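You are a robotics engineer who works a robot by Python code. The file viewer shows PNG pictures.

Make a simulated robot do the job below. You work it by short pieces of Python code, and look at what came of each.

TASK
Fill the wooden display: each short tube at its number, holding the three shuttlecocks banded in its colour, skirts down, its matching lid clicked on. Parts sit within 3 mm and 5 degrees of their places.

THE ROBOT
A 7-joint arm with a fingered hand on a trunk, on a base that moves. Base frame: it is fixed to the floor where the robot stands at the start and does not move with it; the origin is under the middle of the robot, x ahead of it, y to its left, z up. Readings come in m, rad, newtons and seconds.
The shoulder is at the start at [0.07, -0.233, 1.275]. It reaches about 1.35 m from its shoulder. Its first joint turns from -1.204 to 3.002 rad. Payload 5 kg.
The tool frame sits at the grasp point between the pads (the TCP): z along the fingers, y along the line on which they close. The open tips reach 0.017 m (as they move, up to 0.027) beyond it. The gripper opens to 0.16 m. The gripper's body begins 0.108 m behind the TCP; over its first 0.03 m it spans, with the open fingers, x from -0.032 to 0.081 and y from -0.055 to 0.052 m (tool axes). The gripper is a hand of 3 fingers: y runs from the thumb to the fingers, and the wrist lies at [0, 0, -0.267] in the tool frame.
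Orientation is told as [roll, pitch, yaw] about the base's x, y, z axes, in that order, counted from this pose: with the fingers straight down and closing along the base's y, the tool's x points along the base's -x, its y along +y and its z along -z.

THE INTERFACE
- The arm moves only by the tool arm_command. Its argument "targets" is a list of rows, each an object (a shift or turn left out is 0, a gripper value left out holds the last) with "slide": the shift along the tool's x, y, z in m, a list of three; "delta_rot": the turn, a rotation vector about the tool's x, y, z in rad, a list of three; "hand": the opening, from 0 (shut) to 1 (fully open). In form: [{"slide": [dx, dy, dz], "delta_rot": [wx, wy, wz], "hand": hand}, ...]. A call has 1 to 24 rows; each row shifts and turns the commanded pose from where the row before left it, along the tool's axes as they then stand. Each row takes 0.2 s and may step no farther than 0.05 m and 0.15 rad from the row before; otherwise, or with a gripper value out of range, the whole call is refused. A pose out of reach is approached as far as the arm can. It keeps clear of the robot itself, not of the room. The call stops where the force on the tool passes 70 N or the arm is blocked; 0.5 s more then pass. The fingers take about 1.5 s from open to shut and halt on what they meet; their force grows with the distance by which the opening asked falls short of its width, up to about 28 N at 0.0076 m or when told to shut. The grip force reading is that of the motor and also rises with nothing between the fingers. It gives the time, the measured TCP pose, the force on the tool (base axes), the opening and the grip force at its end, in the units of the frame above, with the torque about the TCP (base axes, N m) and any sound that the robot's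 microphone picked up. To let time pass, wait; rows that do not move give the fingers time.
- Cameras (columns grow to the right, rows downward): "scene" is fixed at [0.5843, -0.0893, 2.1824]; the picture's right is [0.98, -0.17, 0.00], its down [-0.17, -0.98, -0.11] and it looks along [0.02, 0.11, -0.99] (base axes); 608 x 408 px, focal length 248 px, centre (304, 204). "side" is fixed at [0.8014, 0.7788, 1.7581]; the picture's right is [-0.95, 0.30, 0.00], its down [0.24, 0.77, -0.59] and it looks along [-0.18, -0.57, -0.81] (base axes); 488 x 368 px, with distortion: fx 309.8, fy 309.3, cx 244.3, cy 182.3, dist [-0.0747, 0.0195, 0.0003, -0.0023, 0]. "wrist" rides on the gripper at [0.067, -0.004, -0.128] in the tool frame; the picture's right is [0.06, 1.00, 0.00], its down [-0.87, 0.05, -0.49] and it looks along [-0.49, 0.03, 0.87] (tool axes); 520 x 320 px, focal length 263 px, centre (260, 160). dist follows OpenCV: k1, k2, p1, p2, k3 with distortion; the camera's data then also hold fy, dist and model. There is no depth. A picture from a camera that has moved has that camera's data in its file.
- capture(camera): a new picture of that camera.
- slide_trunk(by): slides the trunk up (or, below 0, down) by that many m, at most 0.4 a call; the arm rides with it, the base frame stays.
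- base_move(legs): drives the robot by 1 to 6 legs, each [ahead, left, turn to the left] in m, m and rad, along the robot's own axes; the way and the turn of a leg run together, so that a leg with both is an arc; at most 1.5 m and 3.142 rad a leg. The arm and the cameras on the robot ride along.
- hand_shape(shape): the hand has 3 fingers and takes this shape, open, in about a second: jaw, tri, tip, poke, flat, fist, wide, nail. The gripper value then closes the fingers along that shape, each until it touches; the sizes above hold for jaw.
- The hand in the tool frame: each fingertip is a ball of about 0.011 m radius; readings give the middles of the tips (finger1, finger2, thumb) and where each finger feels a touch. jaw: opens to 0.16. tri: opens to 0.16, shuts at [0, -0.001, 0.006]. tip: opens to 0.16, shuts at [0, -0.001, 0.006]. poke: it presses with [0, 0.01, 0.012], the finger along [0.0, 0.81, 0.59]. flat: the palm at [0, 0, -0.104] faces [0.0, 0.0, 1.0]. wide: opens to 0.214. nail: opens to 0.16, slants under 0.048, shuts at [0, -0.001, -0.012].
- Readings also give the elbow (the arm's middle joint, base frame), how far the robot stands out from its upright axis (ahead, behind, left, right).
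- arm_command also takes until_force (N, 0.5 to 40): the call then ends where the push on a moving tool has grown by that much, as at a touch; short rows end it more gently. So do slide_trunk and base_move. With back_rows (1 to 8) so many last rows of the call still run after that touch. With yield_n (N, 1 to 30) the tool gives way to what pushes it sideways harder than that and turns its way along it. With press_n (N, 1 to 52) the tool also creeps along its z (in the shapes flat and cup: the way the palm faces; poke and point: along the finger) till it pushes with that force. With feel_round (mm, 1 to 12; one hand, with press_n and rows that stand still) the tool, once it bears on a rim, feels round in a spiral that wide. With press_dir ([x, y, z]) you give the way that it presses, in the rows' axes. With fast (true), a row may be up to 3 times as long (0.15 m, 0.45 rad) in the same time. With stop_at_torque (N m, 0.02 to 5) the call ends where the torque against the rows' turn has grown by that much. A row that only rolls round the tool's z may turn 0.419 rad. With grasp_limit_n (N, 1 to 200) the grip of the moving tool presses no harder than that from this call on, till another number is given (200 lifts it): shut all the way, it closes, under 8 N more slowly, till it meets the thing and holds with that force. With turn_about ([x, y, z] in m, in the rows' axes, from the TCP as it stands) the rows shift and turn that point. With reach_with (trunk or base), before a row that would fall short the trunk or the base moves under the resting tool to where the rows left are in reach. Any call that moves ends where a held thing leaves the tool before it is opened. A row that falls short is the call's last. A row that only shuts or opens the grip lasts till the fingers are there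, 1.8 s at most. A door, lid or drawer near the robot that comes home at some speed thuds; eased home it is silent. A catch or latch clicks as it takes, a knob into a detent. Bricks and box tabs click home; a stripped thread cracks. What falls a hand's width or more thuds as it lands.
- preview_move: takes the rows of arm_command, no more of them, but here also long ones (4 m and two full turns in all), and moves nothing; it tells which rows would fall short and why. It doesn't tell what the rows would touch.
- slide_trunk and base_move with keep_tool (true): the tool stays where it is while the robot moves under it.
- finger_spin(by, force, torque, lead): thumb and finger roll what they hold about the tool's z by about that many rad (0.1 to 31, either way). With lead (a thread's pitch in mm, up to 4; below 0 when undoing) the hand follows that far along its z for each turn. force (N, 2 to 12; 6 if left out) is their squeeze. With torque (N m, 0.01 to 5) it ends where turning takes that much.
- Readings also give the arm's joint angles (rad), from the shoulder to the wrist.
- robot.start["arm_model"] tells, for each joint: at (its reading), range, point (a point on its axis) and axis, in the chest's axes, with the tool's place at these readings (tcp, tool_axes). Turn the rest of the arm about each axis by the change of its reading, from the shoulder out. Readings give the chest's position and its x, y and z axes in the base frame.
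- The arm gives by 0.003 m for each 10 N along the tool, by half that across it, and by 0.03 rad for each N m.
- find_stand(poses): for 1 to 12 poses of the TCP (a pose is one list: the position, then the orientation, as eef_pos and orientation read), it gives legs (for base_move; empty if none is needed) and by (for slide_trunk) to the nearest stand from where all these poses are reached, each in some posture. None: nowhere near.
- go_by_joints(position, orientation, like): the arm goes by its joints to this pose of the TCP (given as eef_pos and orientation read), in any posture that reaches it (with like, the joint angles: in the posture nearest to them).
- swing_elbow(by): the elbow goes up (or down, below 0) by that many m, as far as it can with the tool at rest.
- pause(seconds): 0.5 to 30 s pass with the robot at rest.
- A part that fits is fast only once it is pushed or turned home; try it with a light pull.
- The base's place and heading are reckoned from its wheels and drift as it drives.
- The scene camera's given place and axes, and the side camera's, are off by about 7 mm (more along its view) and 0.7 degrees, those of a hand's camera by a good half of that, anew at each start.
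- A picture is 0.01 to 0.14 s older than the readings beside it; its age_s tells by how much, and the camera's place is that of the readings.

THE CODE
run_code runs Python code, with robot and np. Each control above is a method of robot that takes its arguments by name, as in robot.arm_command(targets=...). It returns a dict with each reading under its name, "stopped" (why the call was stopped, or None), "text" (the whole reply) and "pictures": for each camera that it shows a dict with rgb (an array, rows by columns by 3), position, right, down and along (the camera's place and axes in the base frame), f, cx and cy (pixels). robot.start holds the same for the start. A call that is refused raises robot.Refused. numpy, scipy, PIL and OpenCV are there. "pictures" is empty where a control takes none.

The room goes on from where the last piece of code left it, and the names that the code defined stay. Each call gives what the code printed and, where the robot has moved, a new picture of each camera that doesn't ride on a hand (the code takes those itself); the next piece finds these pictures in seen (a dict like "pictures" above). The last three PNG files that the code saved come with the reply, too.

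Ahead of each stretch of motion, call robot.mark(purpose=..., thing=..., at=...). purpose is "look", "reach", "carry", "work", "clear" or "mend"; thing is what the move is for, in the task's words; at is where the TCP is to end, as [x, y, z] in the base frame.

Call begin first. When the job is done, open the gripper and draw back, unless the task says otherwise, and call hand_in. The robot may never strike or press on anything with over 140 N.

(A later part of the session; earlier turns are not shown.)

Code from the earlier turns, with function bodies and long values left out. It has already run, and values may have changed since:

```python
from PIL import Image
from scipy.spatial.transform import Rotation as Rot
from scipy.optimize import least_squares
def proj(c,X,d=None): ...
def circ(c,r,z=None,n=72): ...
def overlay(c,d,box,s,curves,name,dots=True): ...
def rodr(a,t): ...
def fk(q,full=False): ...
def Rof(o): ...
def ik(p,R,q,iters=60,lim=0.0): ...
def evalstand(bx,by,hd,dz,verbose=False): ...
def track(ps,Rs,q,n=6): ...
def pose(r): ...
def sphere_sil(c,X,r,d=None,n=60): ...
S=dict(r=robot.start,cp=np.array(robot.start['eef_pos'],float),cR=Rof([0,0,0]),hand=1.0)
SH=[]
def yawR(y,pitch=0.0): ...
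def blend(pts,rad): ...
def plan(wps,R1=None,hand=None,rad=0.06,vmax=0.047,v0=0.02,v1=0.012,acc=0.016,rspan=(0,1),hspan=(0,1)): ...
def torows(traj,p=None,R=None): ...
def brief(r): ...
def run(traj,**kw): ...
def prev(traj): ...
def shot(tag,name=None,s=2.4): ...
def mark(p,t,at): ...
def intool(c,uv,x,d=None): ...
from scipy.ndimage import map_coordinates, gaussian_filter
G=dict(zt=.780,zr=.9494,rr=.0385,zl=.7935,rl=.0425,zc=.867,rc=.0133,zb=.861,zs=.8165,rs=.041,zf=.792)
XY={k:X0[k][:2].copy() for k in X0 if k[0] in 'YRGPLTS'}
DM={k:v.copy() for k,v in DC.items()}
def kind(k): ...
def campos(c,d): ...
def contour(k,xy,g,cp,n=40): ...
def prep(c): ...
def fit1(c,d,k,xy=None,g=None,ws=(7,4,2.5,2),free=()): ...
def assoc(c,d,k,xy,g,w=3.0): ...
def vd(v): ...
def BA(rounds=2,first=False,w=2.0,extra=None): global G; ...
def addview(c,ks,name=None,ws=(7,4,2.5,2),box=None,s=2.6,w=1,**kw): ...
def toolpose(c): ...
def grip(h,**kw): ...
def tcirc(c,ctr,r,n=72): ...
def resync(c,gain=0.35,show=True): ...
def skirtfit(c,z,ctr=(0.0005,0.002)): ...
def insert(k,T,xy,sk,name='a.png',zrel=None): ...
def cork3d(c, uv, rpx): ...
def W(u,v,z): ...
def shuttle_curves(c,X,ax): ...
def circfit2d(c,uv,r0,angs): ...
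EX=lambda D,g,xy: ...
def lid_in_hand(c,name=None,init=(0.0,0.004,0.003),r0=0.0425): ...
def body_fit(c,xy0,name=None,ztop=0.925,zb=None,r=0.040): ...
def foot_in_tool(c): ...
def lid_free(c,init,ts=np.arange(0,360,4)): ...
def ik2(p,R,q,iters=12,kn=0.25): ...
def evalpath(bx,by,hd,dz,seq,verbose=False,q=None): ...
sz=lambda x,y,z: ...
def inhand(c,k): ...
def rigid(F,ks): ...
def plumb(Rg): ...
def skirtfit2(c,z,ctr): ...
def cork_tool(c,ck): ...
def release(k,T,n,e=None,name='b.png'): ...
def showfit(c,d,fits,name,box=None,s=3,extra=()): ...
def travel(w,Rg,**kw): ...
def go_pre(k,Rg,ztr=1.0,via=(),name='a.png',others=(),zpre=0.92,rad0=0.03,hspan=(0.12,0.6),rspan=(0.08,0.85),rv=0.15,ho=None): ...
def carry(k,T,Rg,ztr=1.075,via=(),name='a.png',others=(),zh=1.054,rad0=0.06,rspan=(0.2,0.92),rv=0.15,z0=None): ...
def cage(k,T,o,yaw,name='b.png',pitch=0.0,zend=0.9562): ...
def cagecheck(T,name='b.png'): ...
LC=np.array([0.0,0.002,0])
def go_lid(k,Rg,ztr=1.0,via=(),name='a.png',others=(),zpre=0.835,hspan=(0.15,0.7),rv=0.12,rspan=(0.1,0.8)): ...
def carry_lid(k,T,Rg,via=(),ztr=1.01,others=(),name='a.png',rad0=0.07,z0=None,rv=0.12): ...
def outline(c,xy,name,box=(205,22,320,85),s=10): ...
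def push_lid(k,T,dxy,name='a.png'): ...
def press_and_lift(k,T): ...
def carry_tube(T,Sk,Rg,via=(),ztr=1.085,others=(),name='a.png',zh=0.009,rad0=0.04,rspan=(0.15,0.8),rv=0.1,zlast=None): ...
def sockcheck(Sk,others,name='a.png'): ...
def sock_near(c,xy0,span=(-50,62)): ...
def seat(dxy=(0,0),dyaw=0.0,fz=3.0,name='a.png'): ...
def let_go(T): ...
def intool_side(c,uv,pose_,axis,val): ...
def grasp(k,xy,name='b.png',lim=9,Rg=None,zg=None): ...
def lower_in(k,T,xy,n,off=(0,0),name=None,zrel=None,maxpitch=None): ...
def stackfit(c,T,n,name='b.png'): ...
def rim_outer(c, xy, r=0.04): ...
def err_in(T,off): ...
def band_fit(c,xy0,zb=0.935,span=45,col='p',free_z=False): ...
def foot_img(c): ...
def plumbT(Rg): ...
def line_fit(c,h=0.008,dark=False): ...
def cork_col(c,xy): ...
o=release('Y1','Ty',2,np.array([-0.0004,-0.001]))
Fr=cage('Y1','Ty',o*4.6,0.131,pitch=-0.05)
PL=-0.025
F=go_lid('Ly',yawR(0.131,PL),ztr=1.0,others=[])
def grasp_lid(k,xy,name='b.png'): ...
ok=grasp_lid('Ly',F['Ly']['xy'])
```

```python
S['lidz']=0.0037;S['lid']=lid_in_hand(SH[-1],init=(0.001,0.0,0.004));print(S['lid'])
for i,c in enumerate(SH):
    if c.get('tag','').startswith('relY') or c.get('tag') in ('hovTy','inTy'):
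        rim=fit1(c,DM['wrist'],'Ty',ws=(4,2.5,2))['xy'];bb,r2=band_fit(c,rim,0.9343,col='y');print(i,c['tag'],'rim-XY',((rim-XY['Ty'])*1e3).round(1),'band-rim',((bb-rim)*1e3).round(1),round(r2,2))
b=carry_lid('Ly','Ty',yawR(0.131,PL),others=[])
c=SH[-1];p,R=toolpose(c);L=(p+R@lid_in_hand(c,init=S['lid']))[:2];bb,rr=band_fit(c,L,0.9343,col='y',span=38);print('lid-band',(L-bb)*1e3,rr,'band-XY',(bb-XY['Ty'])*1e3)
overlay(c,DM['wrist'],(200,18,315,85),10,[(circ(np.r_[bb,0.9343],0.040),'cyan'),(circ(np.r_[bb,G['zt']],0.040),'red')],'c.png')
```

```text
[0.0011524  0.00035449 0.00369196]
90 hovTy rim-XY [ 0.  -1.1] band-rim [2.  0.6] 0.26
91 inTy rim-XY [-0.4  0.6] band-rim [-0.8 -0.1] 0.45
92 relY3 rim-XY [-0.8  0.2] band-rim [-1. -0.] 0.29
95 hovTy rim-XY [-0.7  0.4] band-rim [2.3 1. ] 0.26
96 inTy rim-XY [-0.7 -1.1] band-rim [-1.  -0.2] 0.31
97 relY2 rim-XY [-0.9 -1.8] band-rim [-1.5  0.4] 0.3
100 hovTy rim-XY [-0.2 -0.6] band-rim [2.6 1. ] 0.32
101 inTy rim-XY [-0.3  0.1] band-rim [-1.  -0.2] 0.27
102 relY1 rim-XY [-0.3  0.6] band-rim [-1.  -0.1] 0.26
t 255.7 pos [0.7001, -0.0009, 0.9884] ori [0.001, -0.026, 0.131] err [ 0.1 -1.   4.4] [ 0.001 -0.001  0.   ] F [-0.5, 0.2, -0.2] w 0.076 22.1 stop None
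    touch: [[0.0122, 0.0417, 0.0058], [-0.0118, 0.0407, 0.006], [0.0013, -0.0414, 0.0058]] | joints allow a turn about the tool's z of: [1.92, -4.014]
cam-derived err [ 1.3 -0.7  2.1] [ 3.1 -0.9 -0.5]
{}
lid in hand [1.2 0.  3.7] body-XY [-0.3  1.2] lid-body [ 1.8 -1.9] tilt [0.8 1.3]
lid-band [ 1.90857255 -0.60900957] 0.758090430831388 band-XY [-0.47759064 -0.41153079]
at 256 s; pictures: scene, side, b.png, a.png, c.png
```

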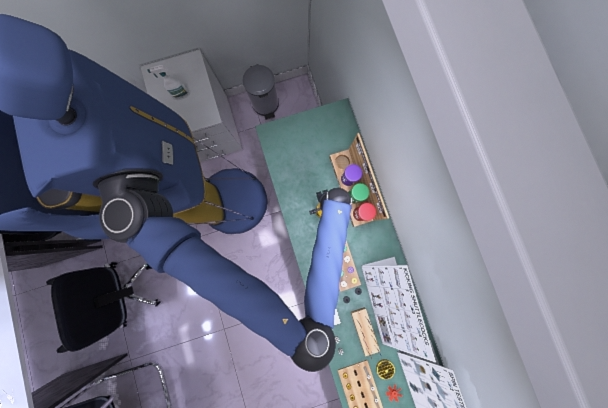

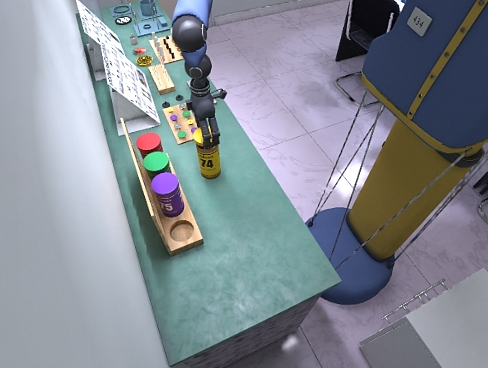

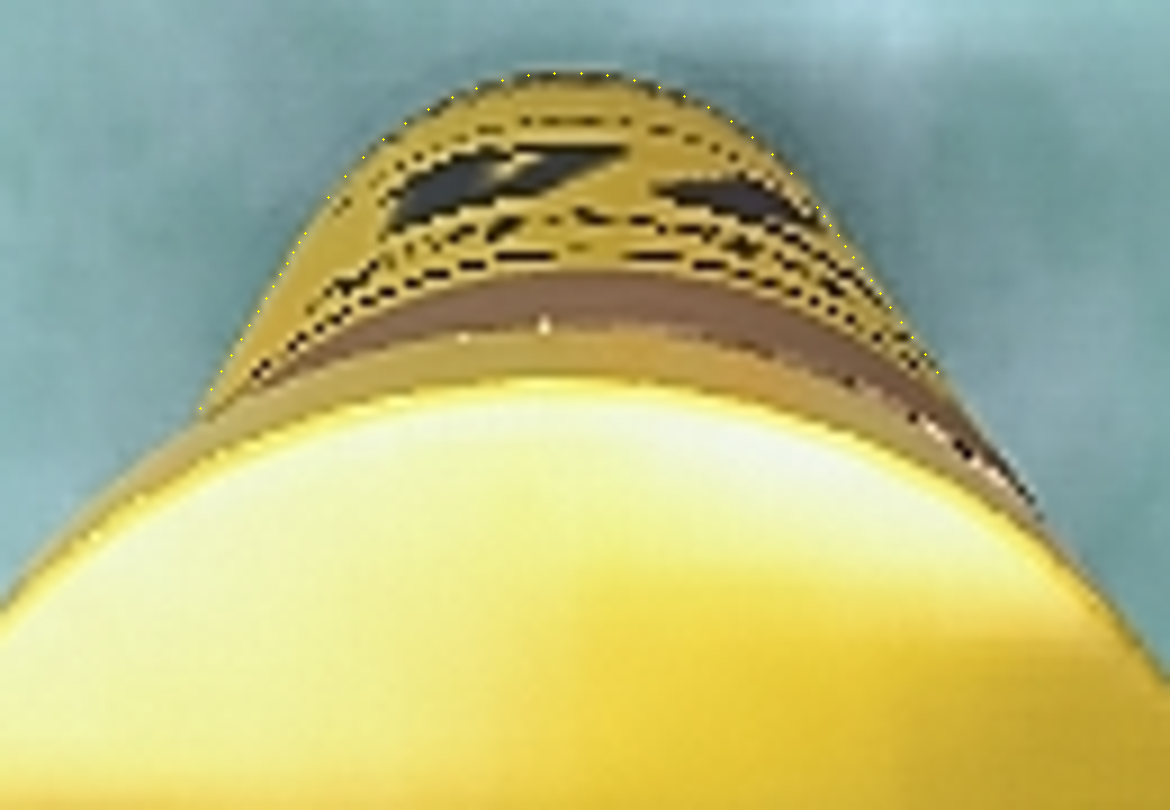

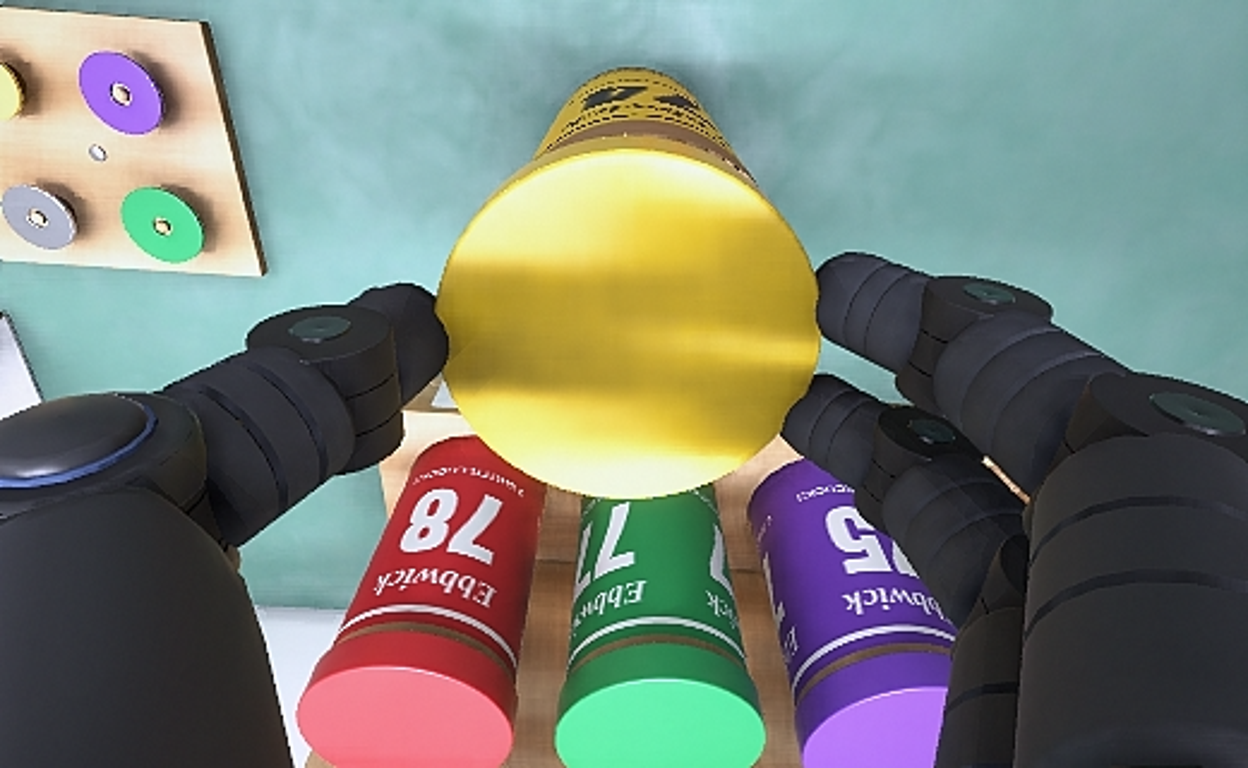

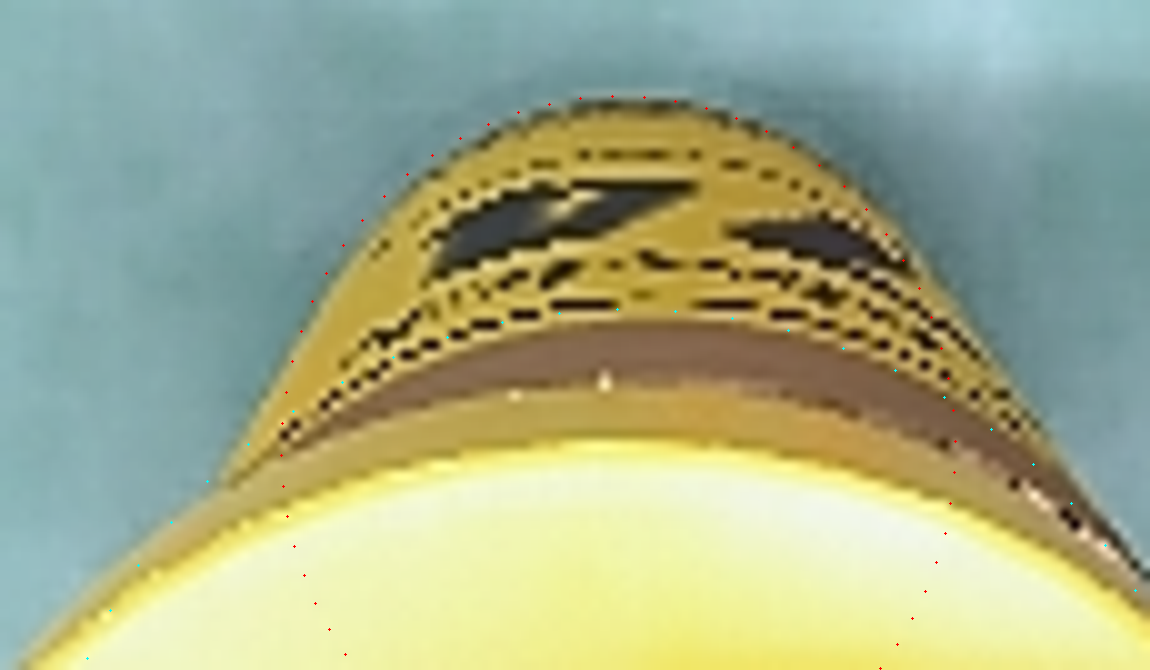

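```python
def band_y(c,xy0,zb=0.9343,span=(-36,40),w_=2.0):
    prep(c);d=DM['wrist'];cp=campos(c,d);xy=xy0.copy();im=c['rgb'].astype(float);f=(im[...,1]-im[...,2])/(im.sum(2)+150)
    for it in range(3):
        v=cp[:2]-xy;a0=np.arctan2(v[1],v[0]);A=a0-np.radians(np.linspace(*span,51));N=np.c_[np.cos(A),np.sin(A),0*A]
        model=lambda xy,z=zb:np.r_[xy,z]+0.040*N
        u=proj(c,model(xy),d);nr=proj(c,model(xy)+1e-3*N,d)-u;nr/=np.linalg.norm(nr,axis=1)[:,None]
        s=np.arange(-w_,w_+0.01,0.05);pts=u[:,None]+s[None,:,None]*nr[:,None]
        pr=map_coordinates(f,[pts[...,1]-.5,pts[...,0]-.5],order=1,mode='nearest');lo=np.median(pr[:,:8]);hi=np.median(pr.max(1));th_=(lo+hi)/2
        j=(pr>th_).argmax(1);ok=(j>0);e=u+s[j][:,None]*nr
        res=least_squares(lambda x:((proj(c,model(x*1e-3),d)-e)*nr).sum(1)[ok],xy*1e3,loss='soft_l1',f_scale=.2);xy=res.x*1e-3
    return xy,np.median(np.abs(res.fun)),int(ok.sum())
for i in (91,92,96,97,101,102):
    c=SH[i];rim=fit1(c,DM['wrist'],'Ty',ws=(4,2.5,2))['xy'];bb,r2,n=band_y(c,rim);print(i,c['tag'],'band-rim',((bb-rim)*1e3).round(1),round(r2,2),n,'body-rim',((body_fit(c,rim)-rim)*1e3).round(1))
c=SH[-1];bb,rr,n=band_y(c,b);print('lid-band',(L-bb)*1e3,rr,n,'band-XY',(bb-XY['Ty'])*1e3)
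overlay(c,DM['wrist'],(200,18,315,85),10,[(circ(np.r_[bb,0.9343],0.040),'cyan'),(circ(np.r_[bb,G['zt']],0.040),'red')],'c.png')
p,R=toolpose(c);print([(lid_in_hand(c,init=i_)*1e3).round(2) for i_ in ([0.001,0,0.004],[0.0005,0.001,0.004])]);lid_in_hand(c,'b.png',init=S['lid'])
```

```text
91 inTy band-rim [-0.4 -1.6] 0.06 51 body-rim [-0.5 -1.8]
92 relY3 band-rim [0.5 0.3] 0.06 51 body-rim [0.4 0. ]
96 inTy band-rim [0.5 0.2] 0.1 51 body-rim [ 0.2 -0.1]
97 relY2 band-rim [0.5 0.2] 0.08 51 body-rim [0.1 0.1]
101 inTy band-rim [0.5 0.2] 0.06 48 body-rim [0.5 0. ]
102 relY1 band-rim [0.4 0.2] 0.06 50 body-rim [0. 0.]
lid-band [ 1.24688592 -2.67736972] 0.08551503450225038 40 band-XY [0.18409599 1.65682935]
[array([1.18, 0.06, 3.71]), array([1.18, 0.06, 3.71])]
at 256 s; pictures: c.png, b.png
```

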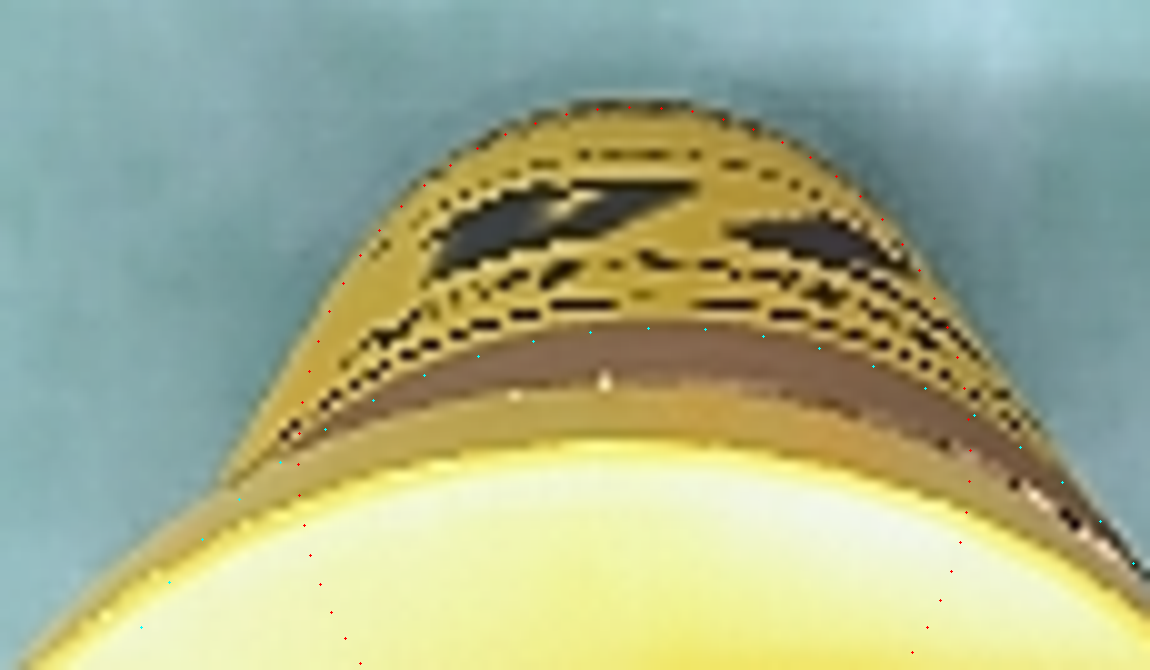

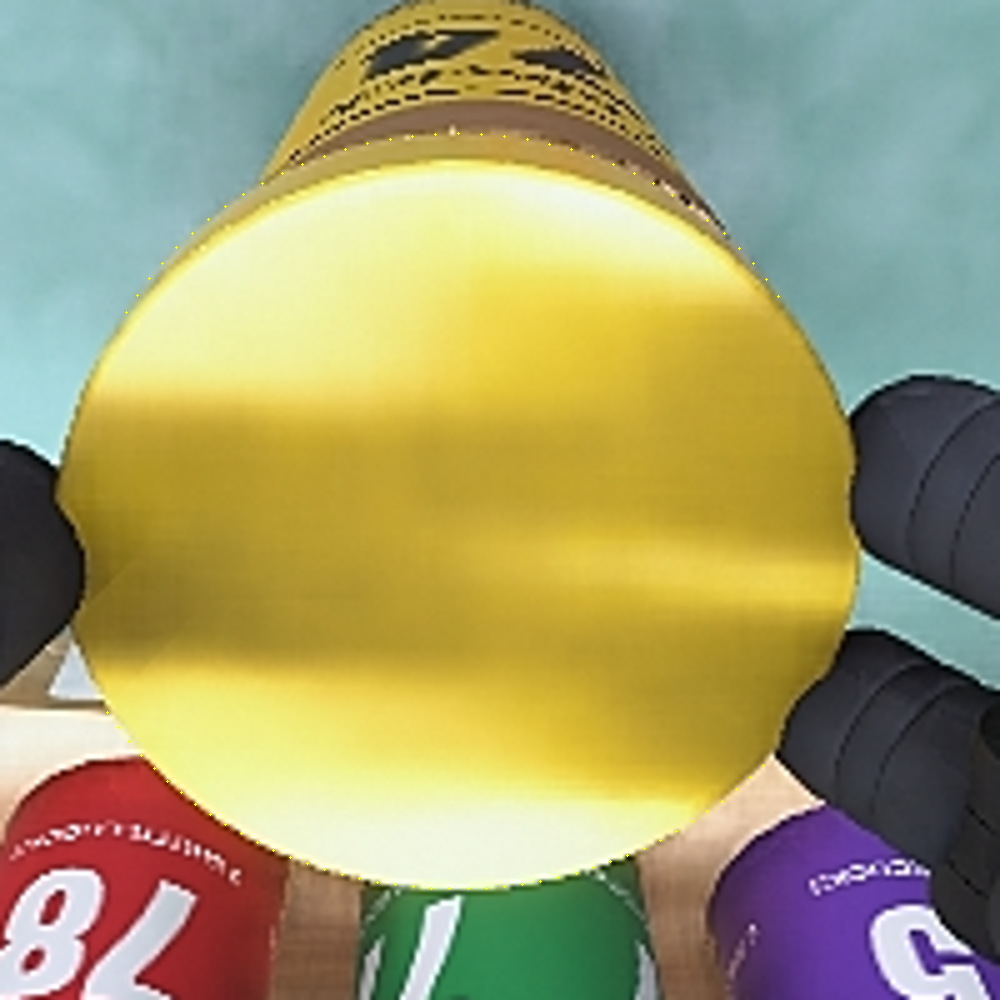

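```python
resync(SH[-1],gain=1.0)
p0=S['cp'].copy();q=p0[:2]-np.array([0.0018,-0.0023]);Rg=S['cR']
mark('carry','yellow lid',[*q,0.956])
r=run([(np.r_[q,p0[2]-0.005],Rg,None),(np.r_[q,0.9765],Rg,None),(np.r_[q,0.9745],Rg,None)])
c=shot('nearLy');p,R=toolpose(c);L=(p+R@lid_in_hand(c,init=S['lid']))[:2];b=body_fit(c,L);bb,rr,n=band_y(c,b+[0.0004,0.0002],span=(-30,30),w_=1.5)
print(p,'lid-band',(L-bb+[0.0005,0.0002])*1e3,rr,n,'lid-body',(L-b+[0.0002,0])*1e3)
overlay(c,DM['wrist'],(200,18,315,85),10,[(circ(np.r_[bb,0.9343],0.040),'cyan'),(circ(np.r_[b,G['zt']],0.040),'red')],'c.png')
```

```text
cam-derived err [ 0.9 -0.5  1.4] [ 3.1 -0.9 -0.5]
t 256.7 pos [0.7002, 0.0018, 0.9749] ori [0.002, -0.024, 0.13] err [0.6 0.1 0.4] [ 0.002  0.001 -0.001] F [-0.9, -0.1, -0.4] w 0.076 22.0 stop None
    touch: [[0.0121, 0.042, 0.0059], [-0.0125, 0.0408, 0.0062], [0.0009, -0.0423, 0.005]] | joints allow a turn about the tool's z of: [1.92, -4.014]
[0.70113351 0.00200412 0.97335184] lid-band [0.92028334 0.69306006] 0.49654642971701024 38 lid-body [0.87661865 0.6635947 ]
at 257 s; pictures: scene, side, c.png
```

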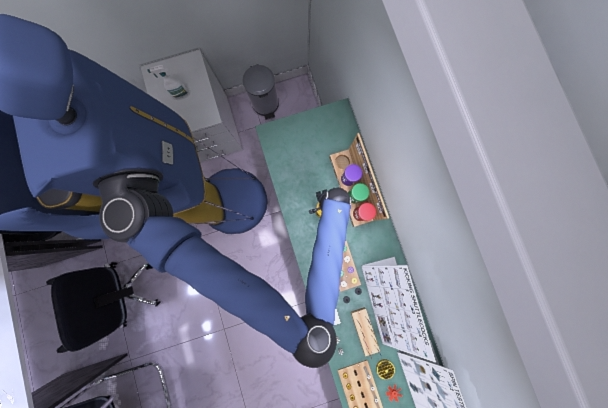

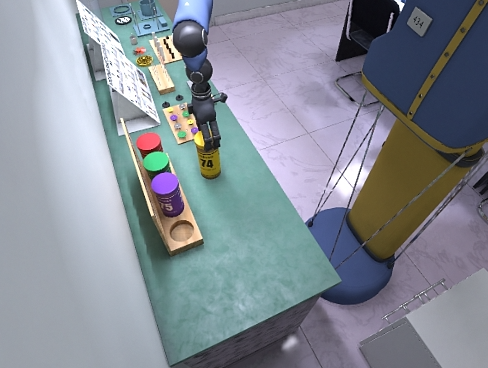

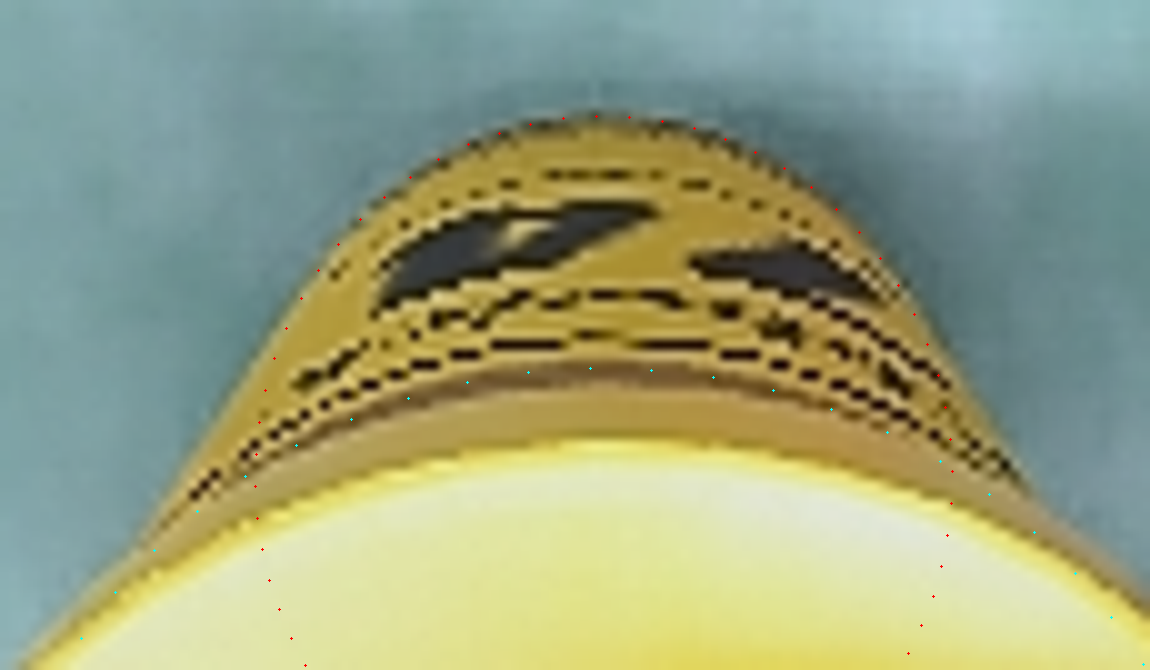

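```python
resync(SH[-1],gain=0.5)
snap=push_lid('Ly','Ty',np.array([-0.0008,-0.0005]))
```

```text
cam-derived err [ 1.6  0.3 -1.1] [ 3.4 -1.3 -0.8]
t 258.7 pos [0.6982, 0.0021, 0.9631] ori [-0.004, -0.027, 0.131] err [-1.4  0.8 12.1] [-0.004 -0.003 -0.   ] F [-0.7, 0.1, 0.5] w 0.0759 21.2 stop stopped in row 7: the force on the tool changed by as much as was asked; the commanded pose now lies on the row's line, as far along as the tool got
    touch: [[0.0126, 0.0426, 0.0055], [-0.0115, 0.0419, 0.0052], [0.0015, -0.0426, 0.0038]] | joints allow a turn about the tool's z of: [1.92, -4.014] | stopped in row 7: the force on the tool changed by as much as was asked; the commanded pose now lies on the row's line, as far along as the tool got
[0.69897137 0.00192175 0.96204233] snap False [0.02, -0.01, -0.02] lid [ 1.  -0.3  2.4]
at 259 s; pictures: scene, side, a.png
```

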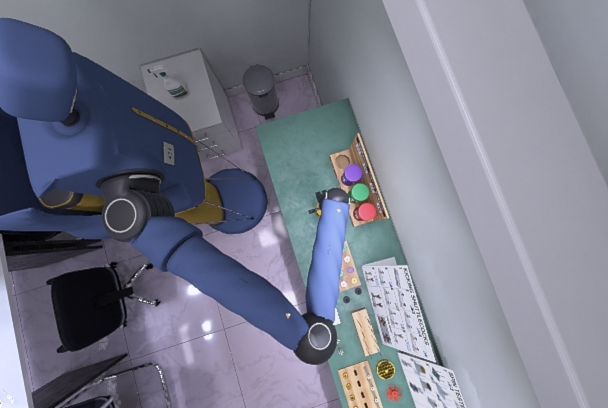

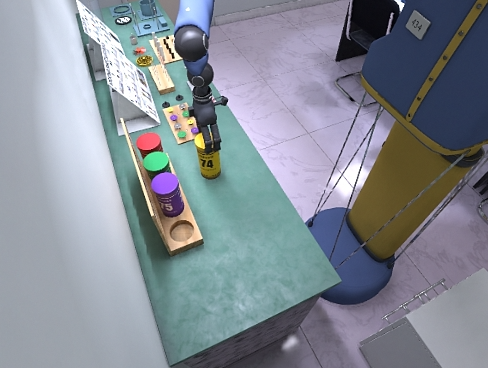

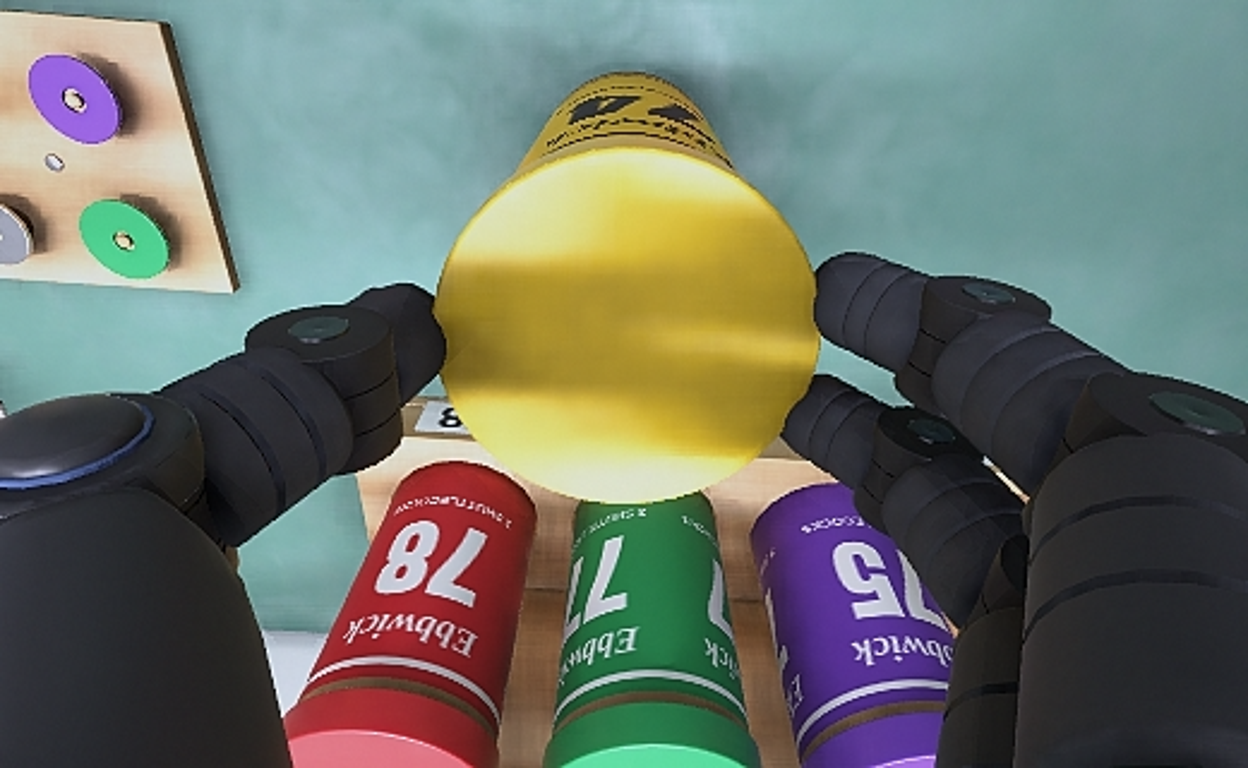

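```python
def lid_tilt(c,init,name=None):
    prep(c);p,R=toolpose(c);d=DM['wrist'];im=c['rgb'].astype(float);f=np.stack([gaussian_filter(im[...,i],0.6) for i in range(3)],-1)
    t=np.radians(np.r_[np.arange(-66,60,3),np.arange(118,250,3)])
    def model(v):
        ax=Rot.from_rotvec([v[3],v[4],0]).as_matrix();a=np.stack([G['rl']*np.cos(t),G['rl']*np.sin(t),0*t],1);return p+(a@ax.T+v[:3])@R.T
    v=np.r_[init,0,0.025]
    for w_ in (2.5,1.5,1.2):
        u=proj(c,model(v),d);ce=proj(c,p+R@v[:3],d)[0];nr=(u-ce)/np.linalg.norm(u-ce,axis=1)[:,None]
        s=np.arange(-w_-1,w_+1.01,0.1);pts=u[:,None]+s[None,:,None]*nr[:,None]
        pr=np.stack([map_coordinates(f[...,i],[pts[...,1]-.5,pts[...,0]-.5],order=3) for i in range(3)],-1);g=np.linalg.norm(pr[:,15:-5]-pr[:,5:-15],axis=2);j=g.argmax(1);e=u+s[10:-10][j][:,None]*nr
        v=least_squares(lambda x:((proj(c,model(x*1e-3),d)-e)*nr).sum(1),v*1e3,loss='soft_l1',f_scale=.2).x*1e-3
    if name: overlay(c,d,(170,30,370,230),5,[(model(v),'blue')],name)
    return v
for c in SH[-3:]:
    v=lid_tilt(c,[0.001,0,0.003],'b.png');p,R=toolpose(c);b=body_fit(c,XY['Ty']+[0,0.0015]);print(c['tag'],p.round(4),(v*1e3).round(1),'lid-body',(((p+R@v[:3])[:2]-b)*1e3).round(1),'body',b.round(4))
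a_=np.vstack([c_['rgb'][22:100,190:335] for c_ in SH[-2:]]);Image.fromarray(a_).resize((145*8,156*8),Image.BICUBIC).save('a.png')
Image.fromarray(seen['side']['rgb'][115:185,180:240]).resize((720,840),Image.BICUBIC).save('c.png')
```

```text
hovLy [ 7.014e-01 -6.000e-04  9.861e-01] [ 0.7  0.3  4.8  7.6 12.9] lid-body [ 2.3 -1.9] body [0.6985 0.0015]
nearLy [0.7011 0.002  0.9734] [ 0.7  0.3  4.7  8.6 14.6] lid-body [1.  1.1] body [0.6995 0.0011]
onLy [0.699  0.0019 0.962 ] [  0.8   0.3   4.   25.5 -19.4] lid-body [1.2 0.9] body [0.6971 0.0011]
at 259 s; pictures: b.png, a.png, c.png
```

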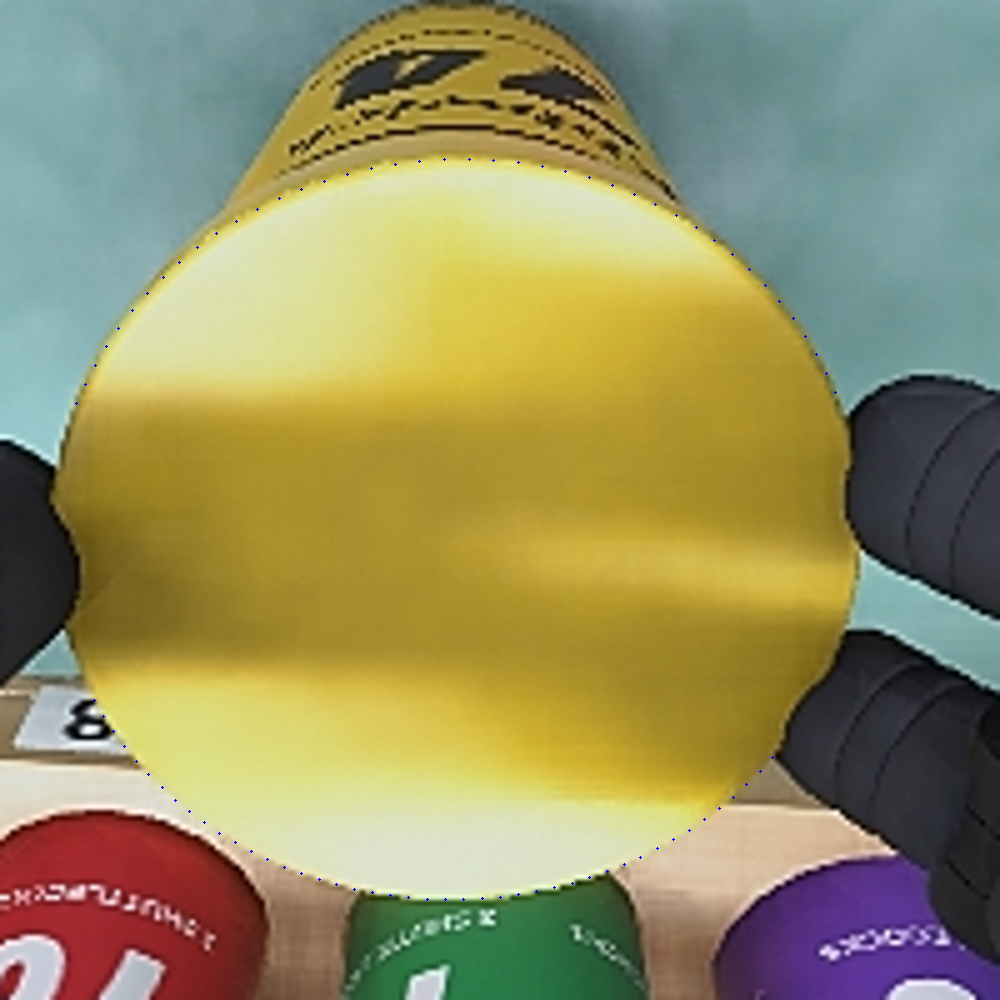

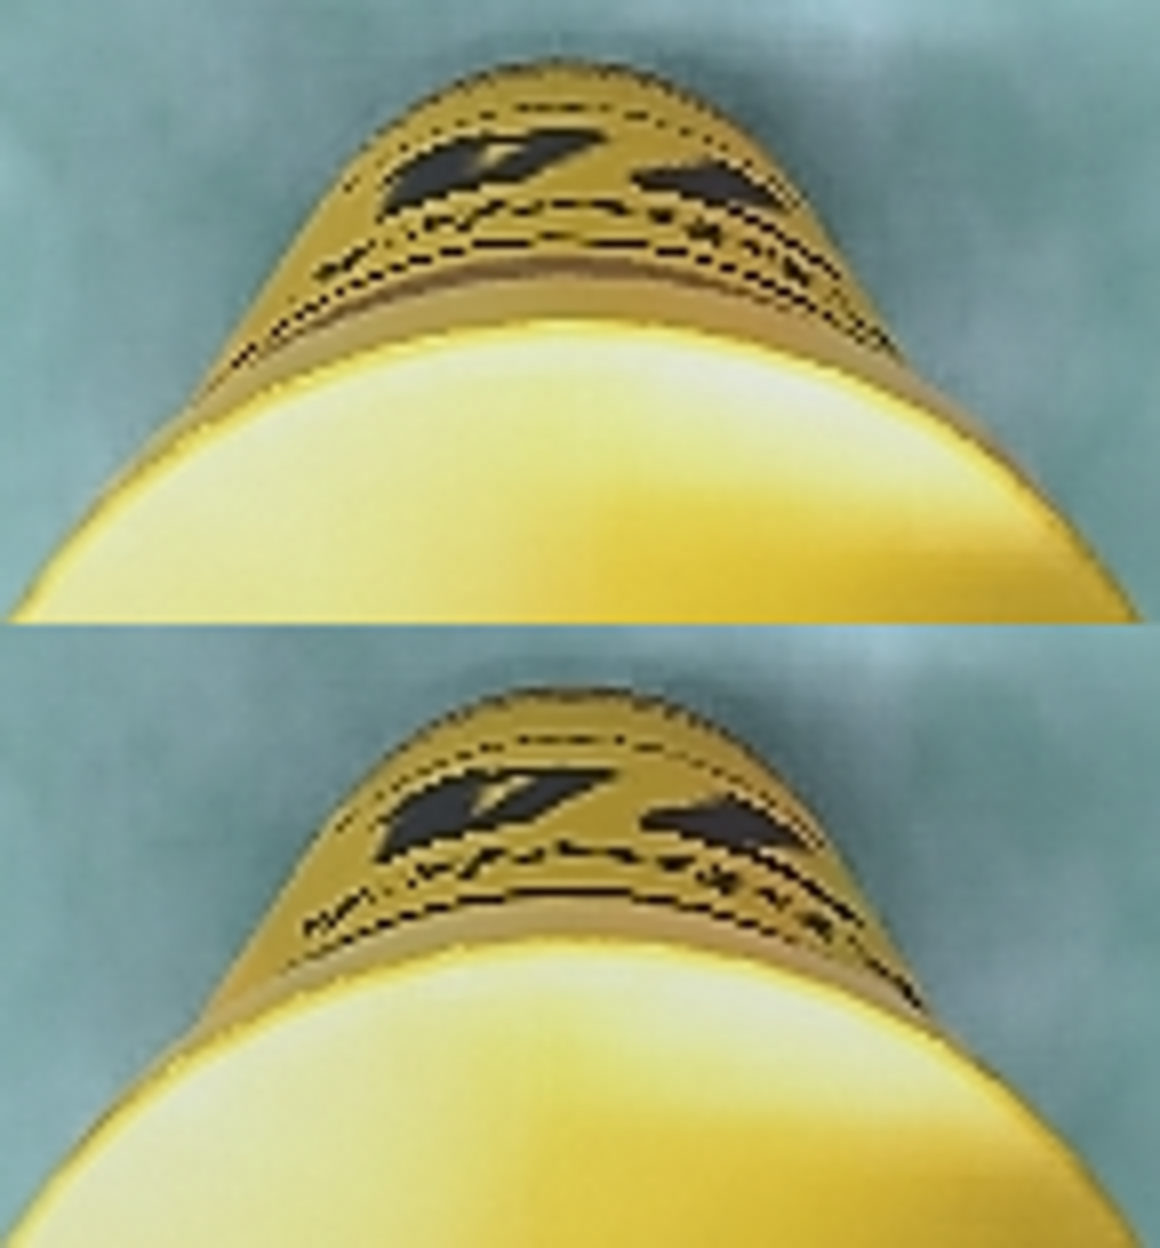

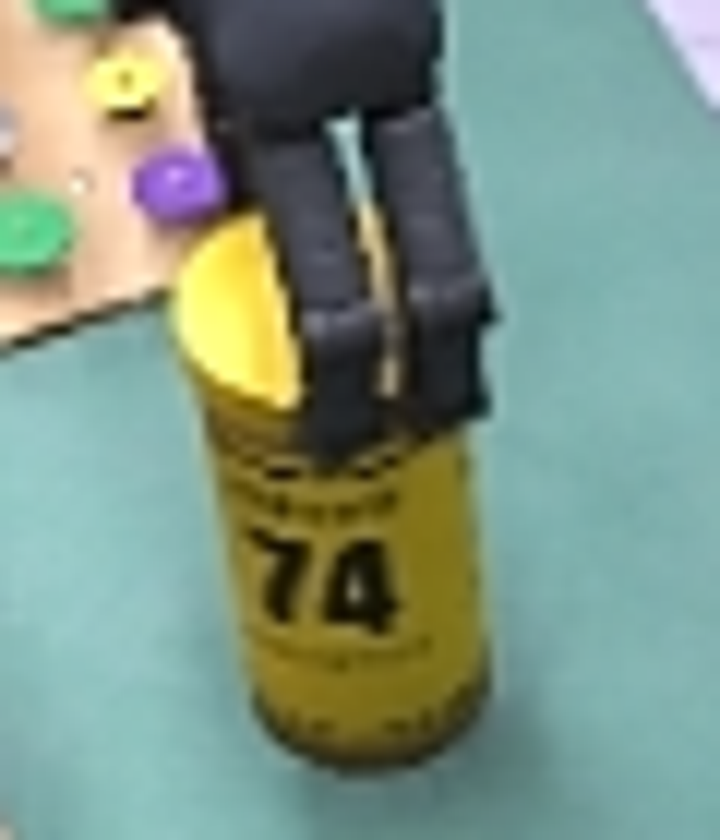

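```python
from scipy.ndimage import label
def ground(c,uv,z,x0):
    return least_squares(lambda x:(proj(c,np.r_[x*1e-3,z][None],DM['wrist'])[0]-uv),x0*1e3).x*1e-3
for c in SH[-3:]:
    im=c['rgb'].astype(float);sub=im[40:140,0:110];m=(sub[...,1]-sub[...,0]>70)&(sub[...,1]-sub[...,2]>25)
    lb,n=label(m);k=np.argmax(np.bincount(lb.ravel())[1:])+1
    from scipy.ndimage import binary_fill_holes
    mm=binary_fill_holes(lb==k);yy,xx=np.nonzero(mm);uv=np.array([xx.mean()+.5,yy.mean()+40.5])
    g=ground(c,uv,0.80,np.array([0.78,-0.25]));b=body_fit(c,XY['Ty']+[0,0.0015]);p,R=toolpose(c)
    print(c['tag'],uv.round(2),mm.sum(),'disc',g.round(4),'body-disc',((b-g)*1e3).round(1),'tcp-disc',((p[:2]-g)*1e3).round(1),Rot.from_matrix(R@yawR(0).T).as_euler('xyz').round(4))
```

```text
hovLy [67.6  93.91] 767 disc [ 0.7727 -0.2199] body-disc [-74.2 221.4] tcp-disc [-71.4 219.3] [ 0.003  -0.0263  0.1304]
nearLy [57.91 97.76] 814 disc [ 0.7738 -0.2204] body-disc [-74.3 221.4] tcp-disc [-72.6 222.4] [ 0.0032 -0.0268  0.1302]
onLy [ 51.68 100.03] 858 disc [ 0.772  -0.2213] body-disc [-74.9 222.5] tcp-disc [-73.  223.2] [-0.002  -0.0298  0.132 ]
at 259 s; pictures: none, as the robot has not moved
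```

```python
for i in (52,53,54,55,56,57):
    c=SH[i];v=lid_tilt(c,[-0.001,0.003,0.0075]);p,R=toolpose(c);b=body_fit(c,np.array([0.4746,0.4845])) if i>52 else np.zeros(2)
    print(c['tag'],p.round(4),(v*1e3).round(1),'lid-body',(((p+R@v[:3])[:2]-b)*1e3).round(1),Rot.from_matrix(R@yawR(0).T).as_euler('xyz').round(4))
for i in (79,80,81,82,83):
    c=SH[i];v=lid_tilt(c,[0.001,0.003,0.006]);p,R=toolpose(c);print(c['tag'],p.round(4),(v*1e3).round(1))
a_=np.vstack([np.hstack([SH[i]['rgb'][18:90,200:330] for i in ii]) for ii in ((54,55),(56,57))]);Image.fromarray(np.clip(a_*1.4,0,255).astype(np.uint8)).resize((260*5,144*5),Image.BICUBIC).save('a.png')
```

```text
gripLg [0.5258 0.219  0.7987] [ 0.3  3.3  5.6 11.3 31.3] lid-body [525.3 222.3] [ 0.0045 -0.0061  0.0512]
hovLg [0.4748 0.4816 0.9837] [ 0.3  3.5  5.9 25.4 16.8] lid-body [-2.  0.] [ 0.0064 -0.0043  0.1286]
nearLg [0.4763 0.4783 0.9735] [ 0.3  3.4  5.9 22.8 17. ] lid-body [ 0.6 -2.2] [ 0.0063 -0.0023  0.1277]
onLg [0.4763 0.4799 0.968 ] [ 0.3  3.3  5.9 21.5 15.6] lid-body [ 0.7 -0.3] [ 0.0092 -0.004   0.1276]
onLg2 [0.4743 0.4816 0.9593] [ 0.3  3.3  5.7 25.1 14.3] lid-body [-0.2 -0.5] [ 0.0061 -0.0031  0.128 ]
pressLg [0.4743 0.4823 0.957 ] [ 0.2  3.4  5.1 31.8 10.3] lid-body [-0.2  0.3] [ 0.0084 -0.0055  0.1282]
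gripLp [0.5864 0.1153 0.7991] [-0.1  3.3  6.3 15.1 57.2]
hovLp [0.926  0.5357 0.989 ] [-0.1  3.   6.1  8.4 53. ]
onLp [0.9267 0.5358 0.9591] [-0.1  2.9  5.9  2.3 70. ]
pressLp [0.9267 0.5365 0.9581] [-0.   2.8  4.8 -3.5 77.5]
liftTp [0.9268 0.5363 0.978 ] [-0.   2.8  6.1  2.4 59.8]
at 259 s; pictures: a.png
```

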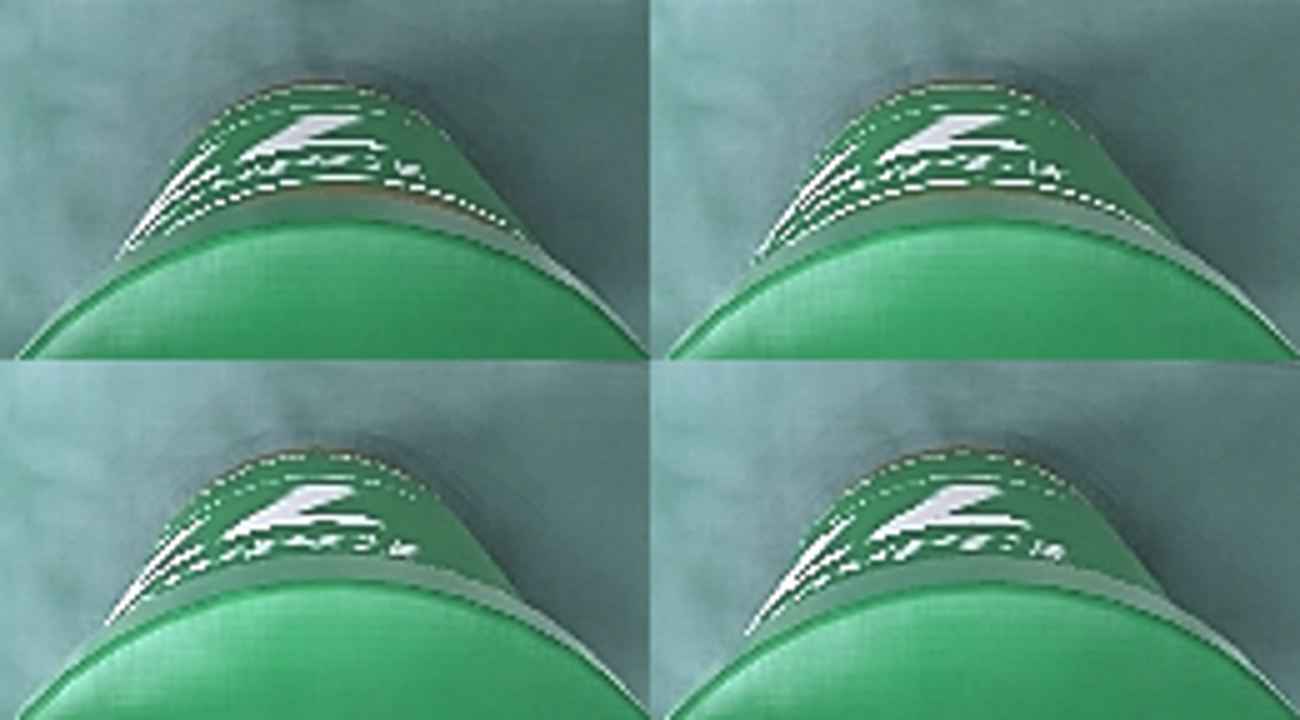

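```python
c=SH[-1];p,R=toolpose(c);R0=S['cR'];p0=S['cp'].copy()
Rg=R0@Rot.from_rotvec([-0.015,0.028,0]).as_matrix()
q=p0[:2]+[0.0005,-0.0004]
mark('work','yellow lid',[*q,0.956])
zs=[p0[2]+0.0003]+list(np.arange(p0[2]-0.001,0.9485,-0.0018))
r=run([(np.r_[q,z],Rg,None) for z in zs],until_force=8);snap='snap' in r['text']
c=shot('onLy2','a.png');p,R=toolpose(c);S['cp']=p.copy();S['cR']=Rg;v=lid_tilt(c,[0.001,0,0.003]);print(p,'snap',snap,r['ft_torque'],(v*1e3).round(1))
```

```text
t 260.9 pos [0.6997, 0.0021, 0.9559] ori [0.018, 0.005, 0.131] err [0.2 0.6 5.7] [ 0.003  0.002 -0.   ] F [1.5, -0.6, 2.9] w 0.0759 21.6 stop stopped in row 8: the force on the tool changed by as much as was asked; the commanded pose now lies on the row's line, as far along as the tool got
    touch: [[0.0118, 0.0411, 0.0052], [-0.0128, 0.0403, 0.0047], [0.0, -0.0422, 0.0045]] | joints allow a turn about the tool's z of: [1.92, -4.014] | heard: snap | stopped in row 8: the force on the tool changed by as much as was asked; the commanded pose now lies on the row's line, as far along as the tool got
[0.70080766 0.00105022 0.95563814] snap True [-0.02, 0.02, 0.02] [  0.8   0.    3.9  26.6 -15.3]
at 261 s; pictures: scene, side, a.png
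```

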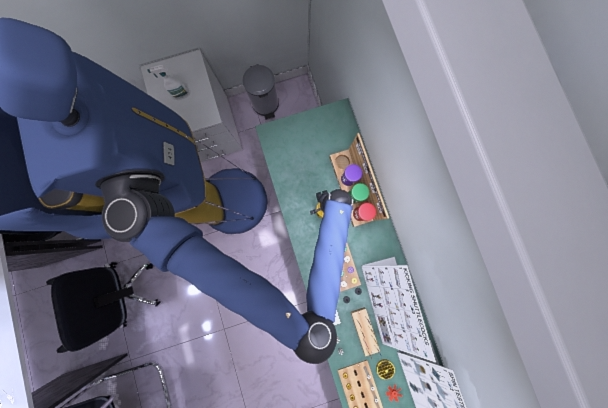

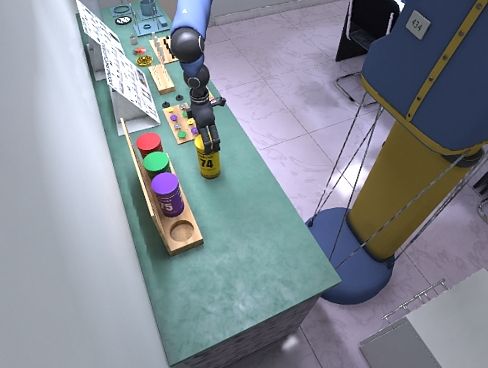

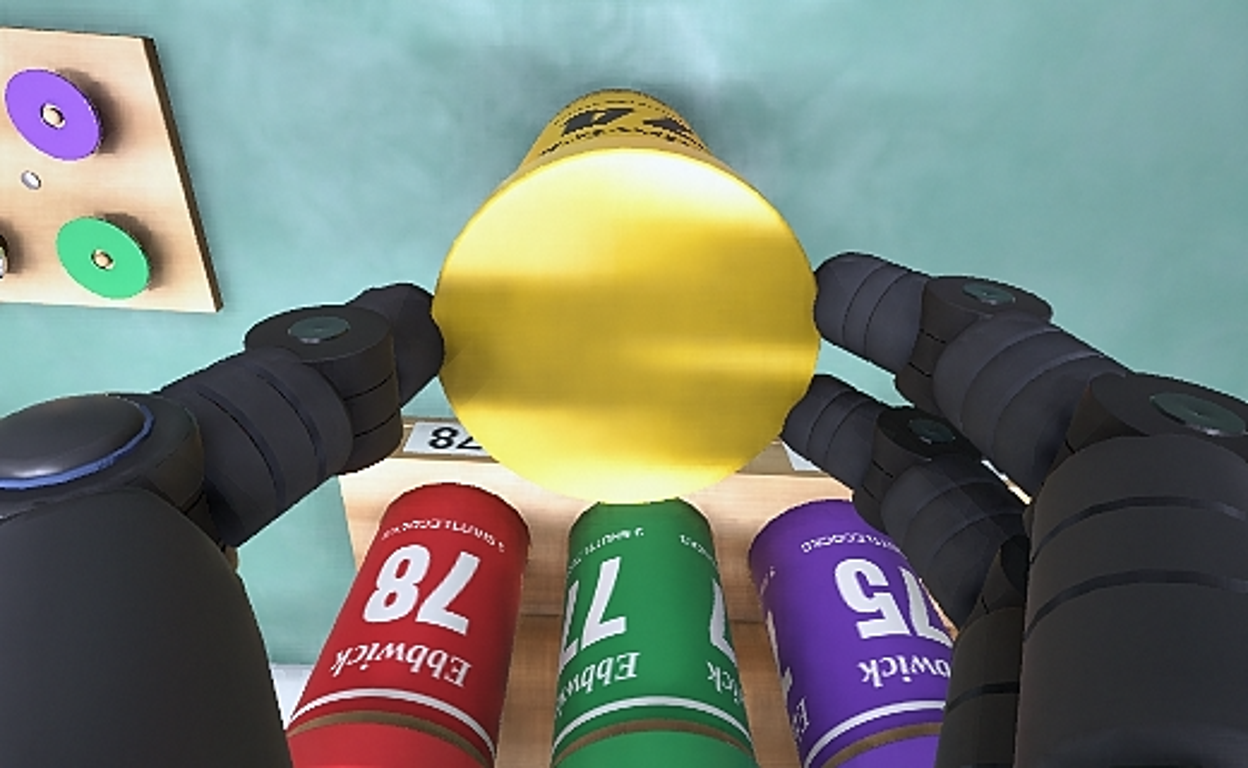

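```python
S['lidR']=toolpose(SH[-1])[1];S['lidz']=0.0028;S['lid']=np.array([0.0009,0.0,0.003])
press_and_lift('Ly','Ty');print(S['r']['force'])
for c in SH[-2:]:
    a,ra=foot_img(c);l,rl=line_fit(c,0.012,dark=True);print(c['tag'],(a*1e3).round(1),round(ra,2),(l*1e3).round(1),round(rl,2),(lid_tilt(c,[0.001,0,0.003])*1e3).round(1))
```

```text
t 262.0 pos [0.7, 0.0003, 0.957] ori [0.018, 0.005, 0.131] err [-0.8 -0.8  1.4] [ 0.003  0.002 -0.   ] F [1.6, -0.5, 9.2] w 0.0755 21.5 stop None
    mean force: [1.63, -0.91, 7.59] | touch: [[0.0123, 0.0409, 0.0053], [-0.0121, 0.0401, 0.0049], [-0.0001, -0.0422, 0.0036]] | joints allow a turn about the tool's z of: [1.92, -4.014]
pressed z 0.9556
foot [  0.9  -3.  174.9]
t 263.1 pos [0.6998, 0.0028, 0.9764] ori [0.018, 0.005, 0.131] err [-0.1  1.5 -0.2] [ 0.003  0.002 -0.   ] F [0.2, -1.1, -0.3] w 0.0759 22.1 stop None
    touch: [[0.0121, 0.0403, 0.0044], [-0.0118, 0.04, 0.0051], [-0.0002, -0.0419, 0.0031]] | joints allow a turn about the tool's z of: [1.92, -4.014]
cam-derived err [ 0.7  0.4 -1. ] [ 4.8 -1.1 -0.1]
[0.2, -1.1, -0.3]
pressLy [-0.1 -1.  -0. ] 0.06 [ 0.4 -1.  -0. ] 0.16 [  0.8  -0.    3.2  23.1 -10.1]
liftTy [-0.5 -1.  -0. ] 0.06 [ 0.1 -0.6 -0. ] 0.2 [  0.9   0.1   3.9  28.7 -15.1]
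at 263 s; pictures: scene, side, a.png
```

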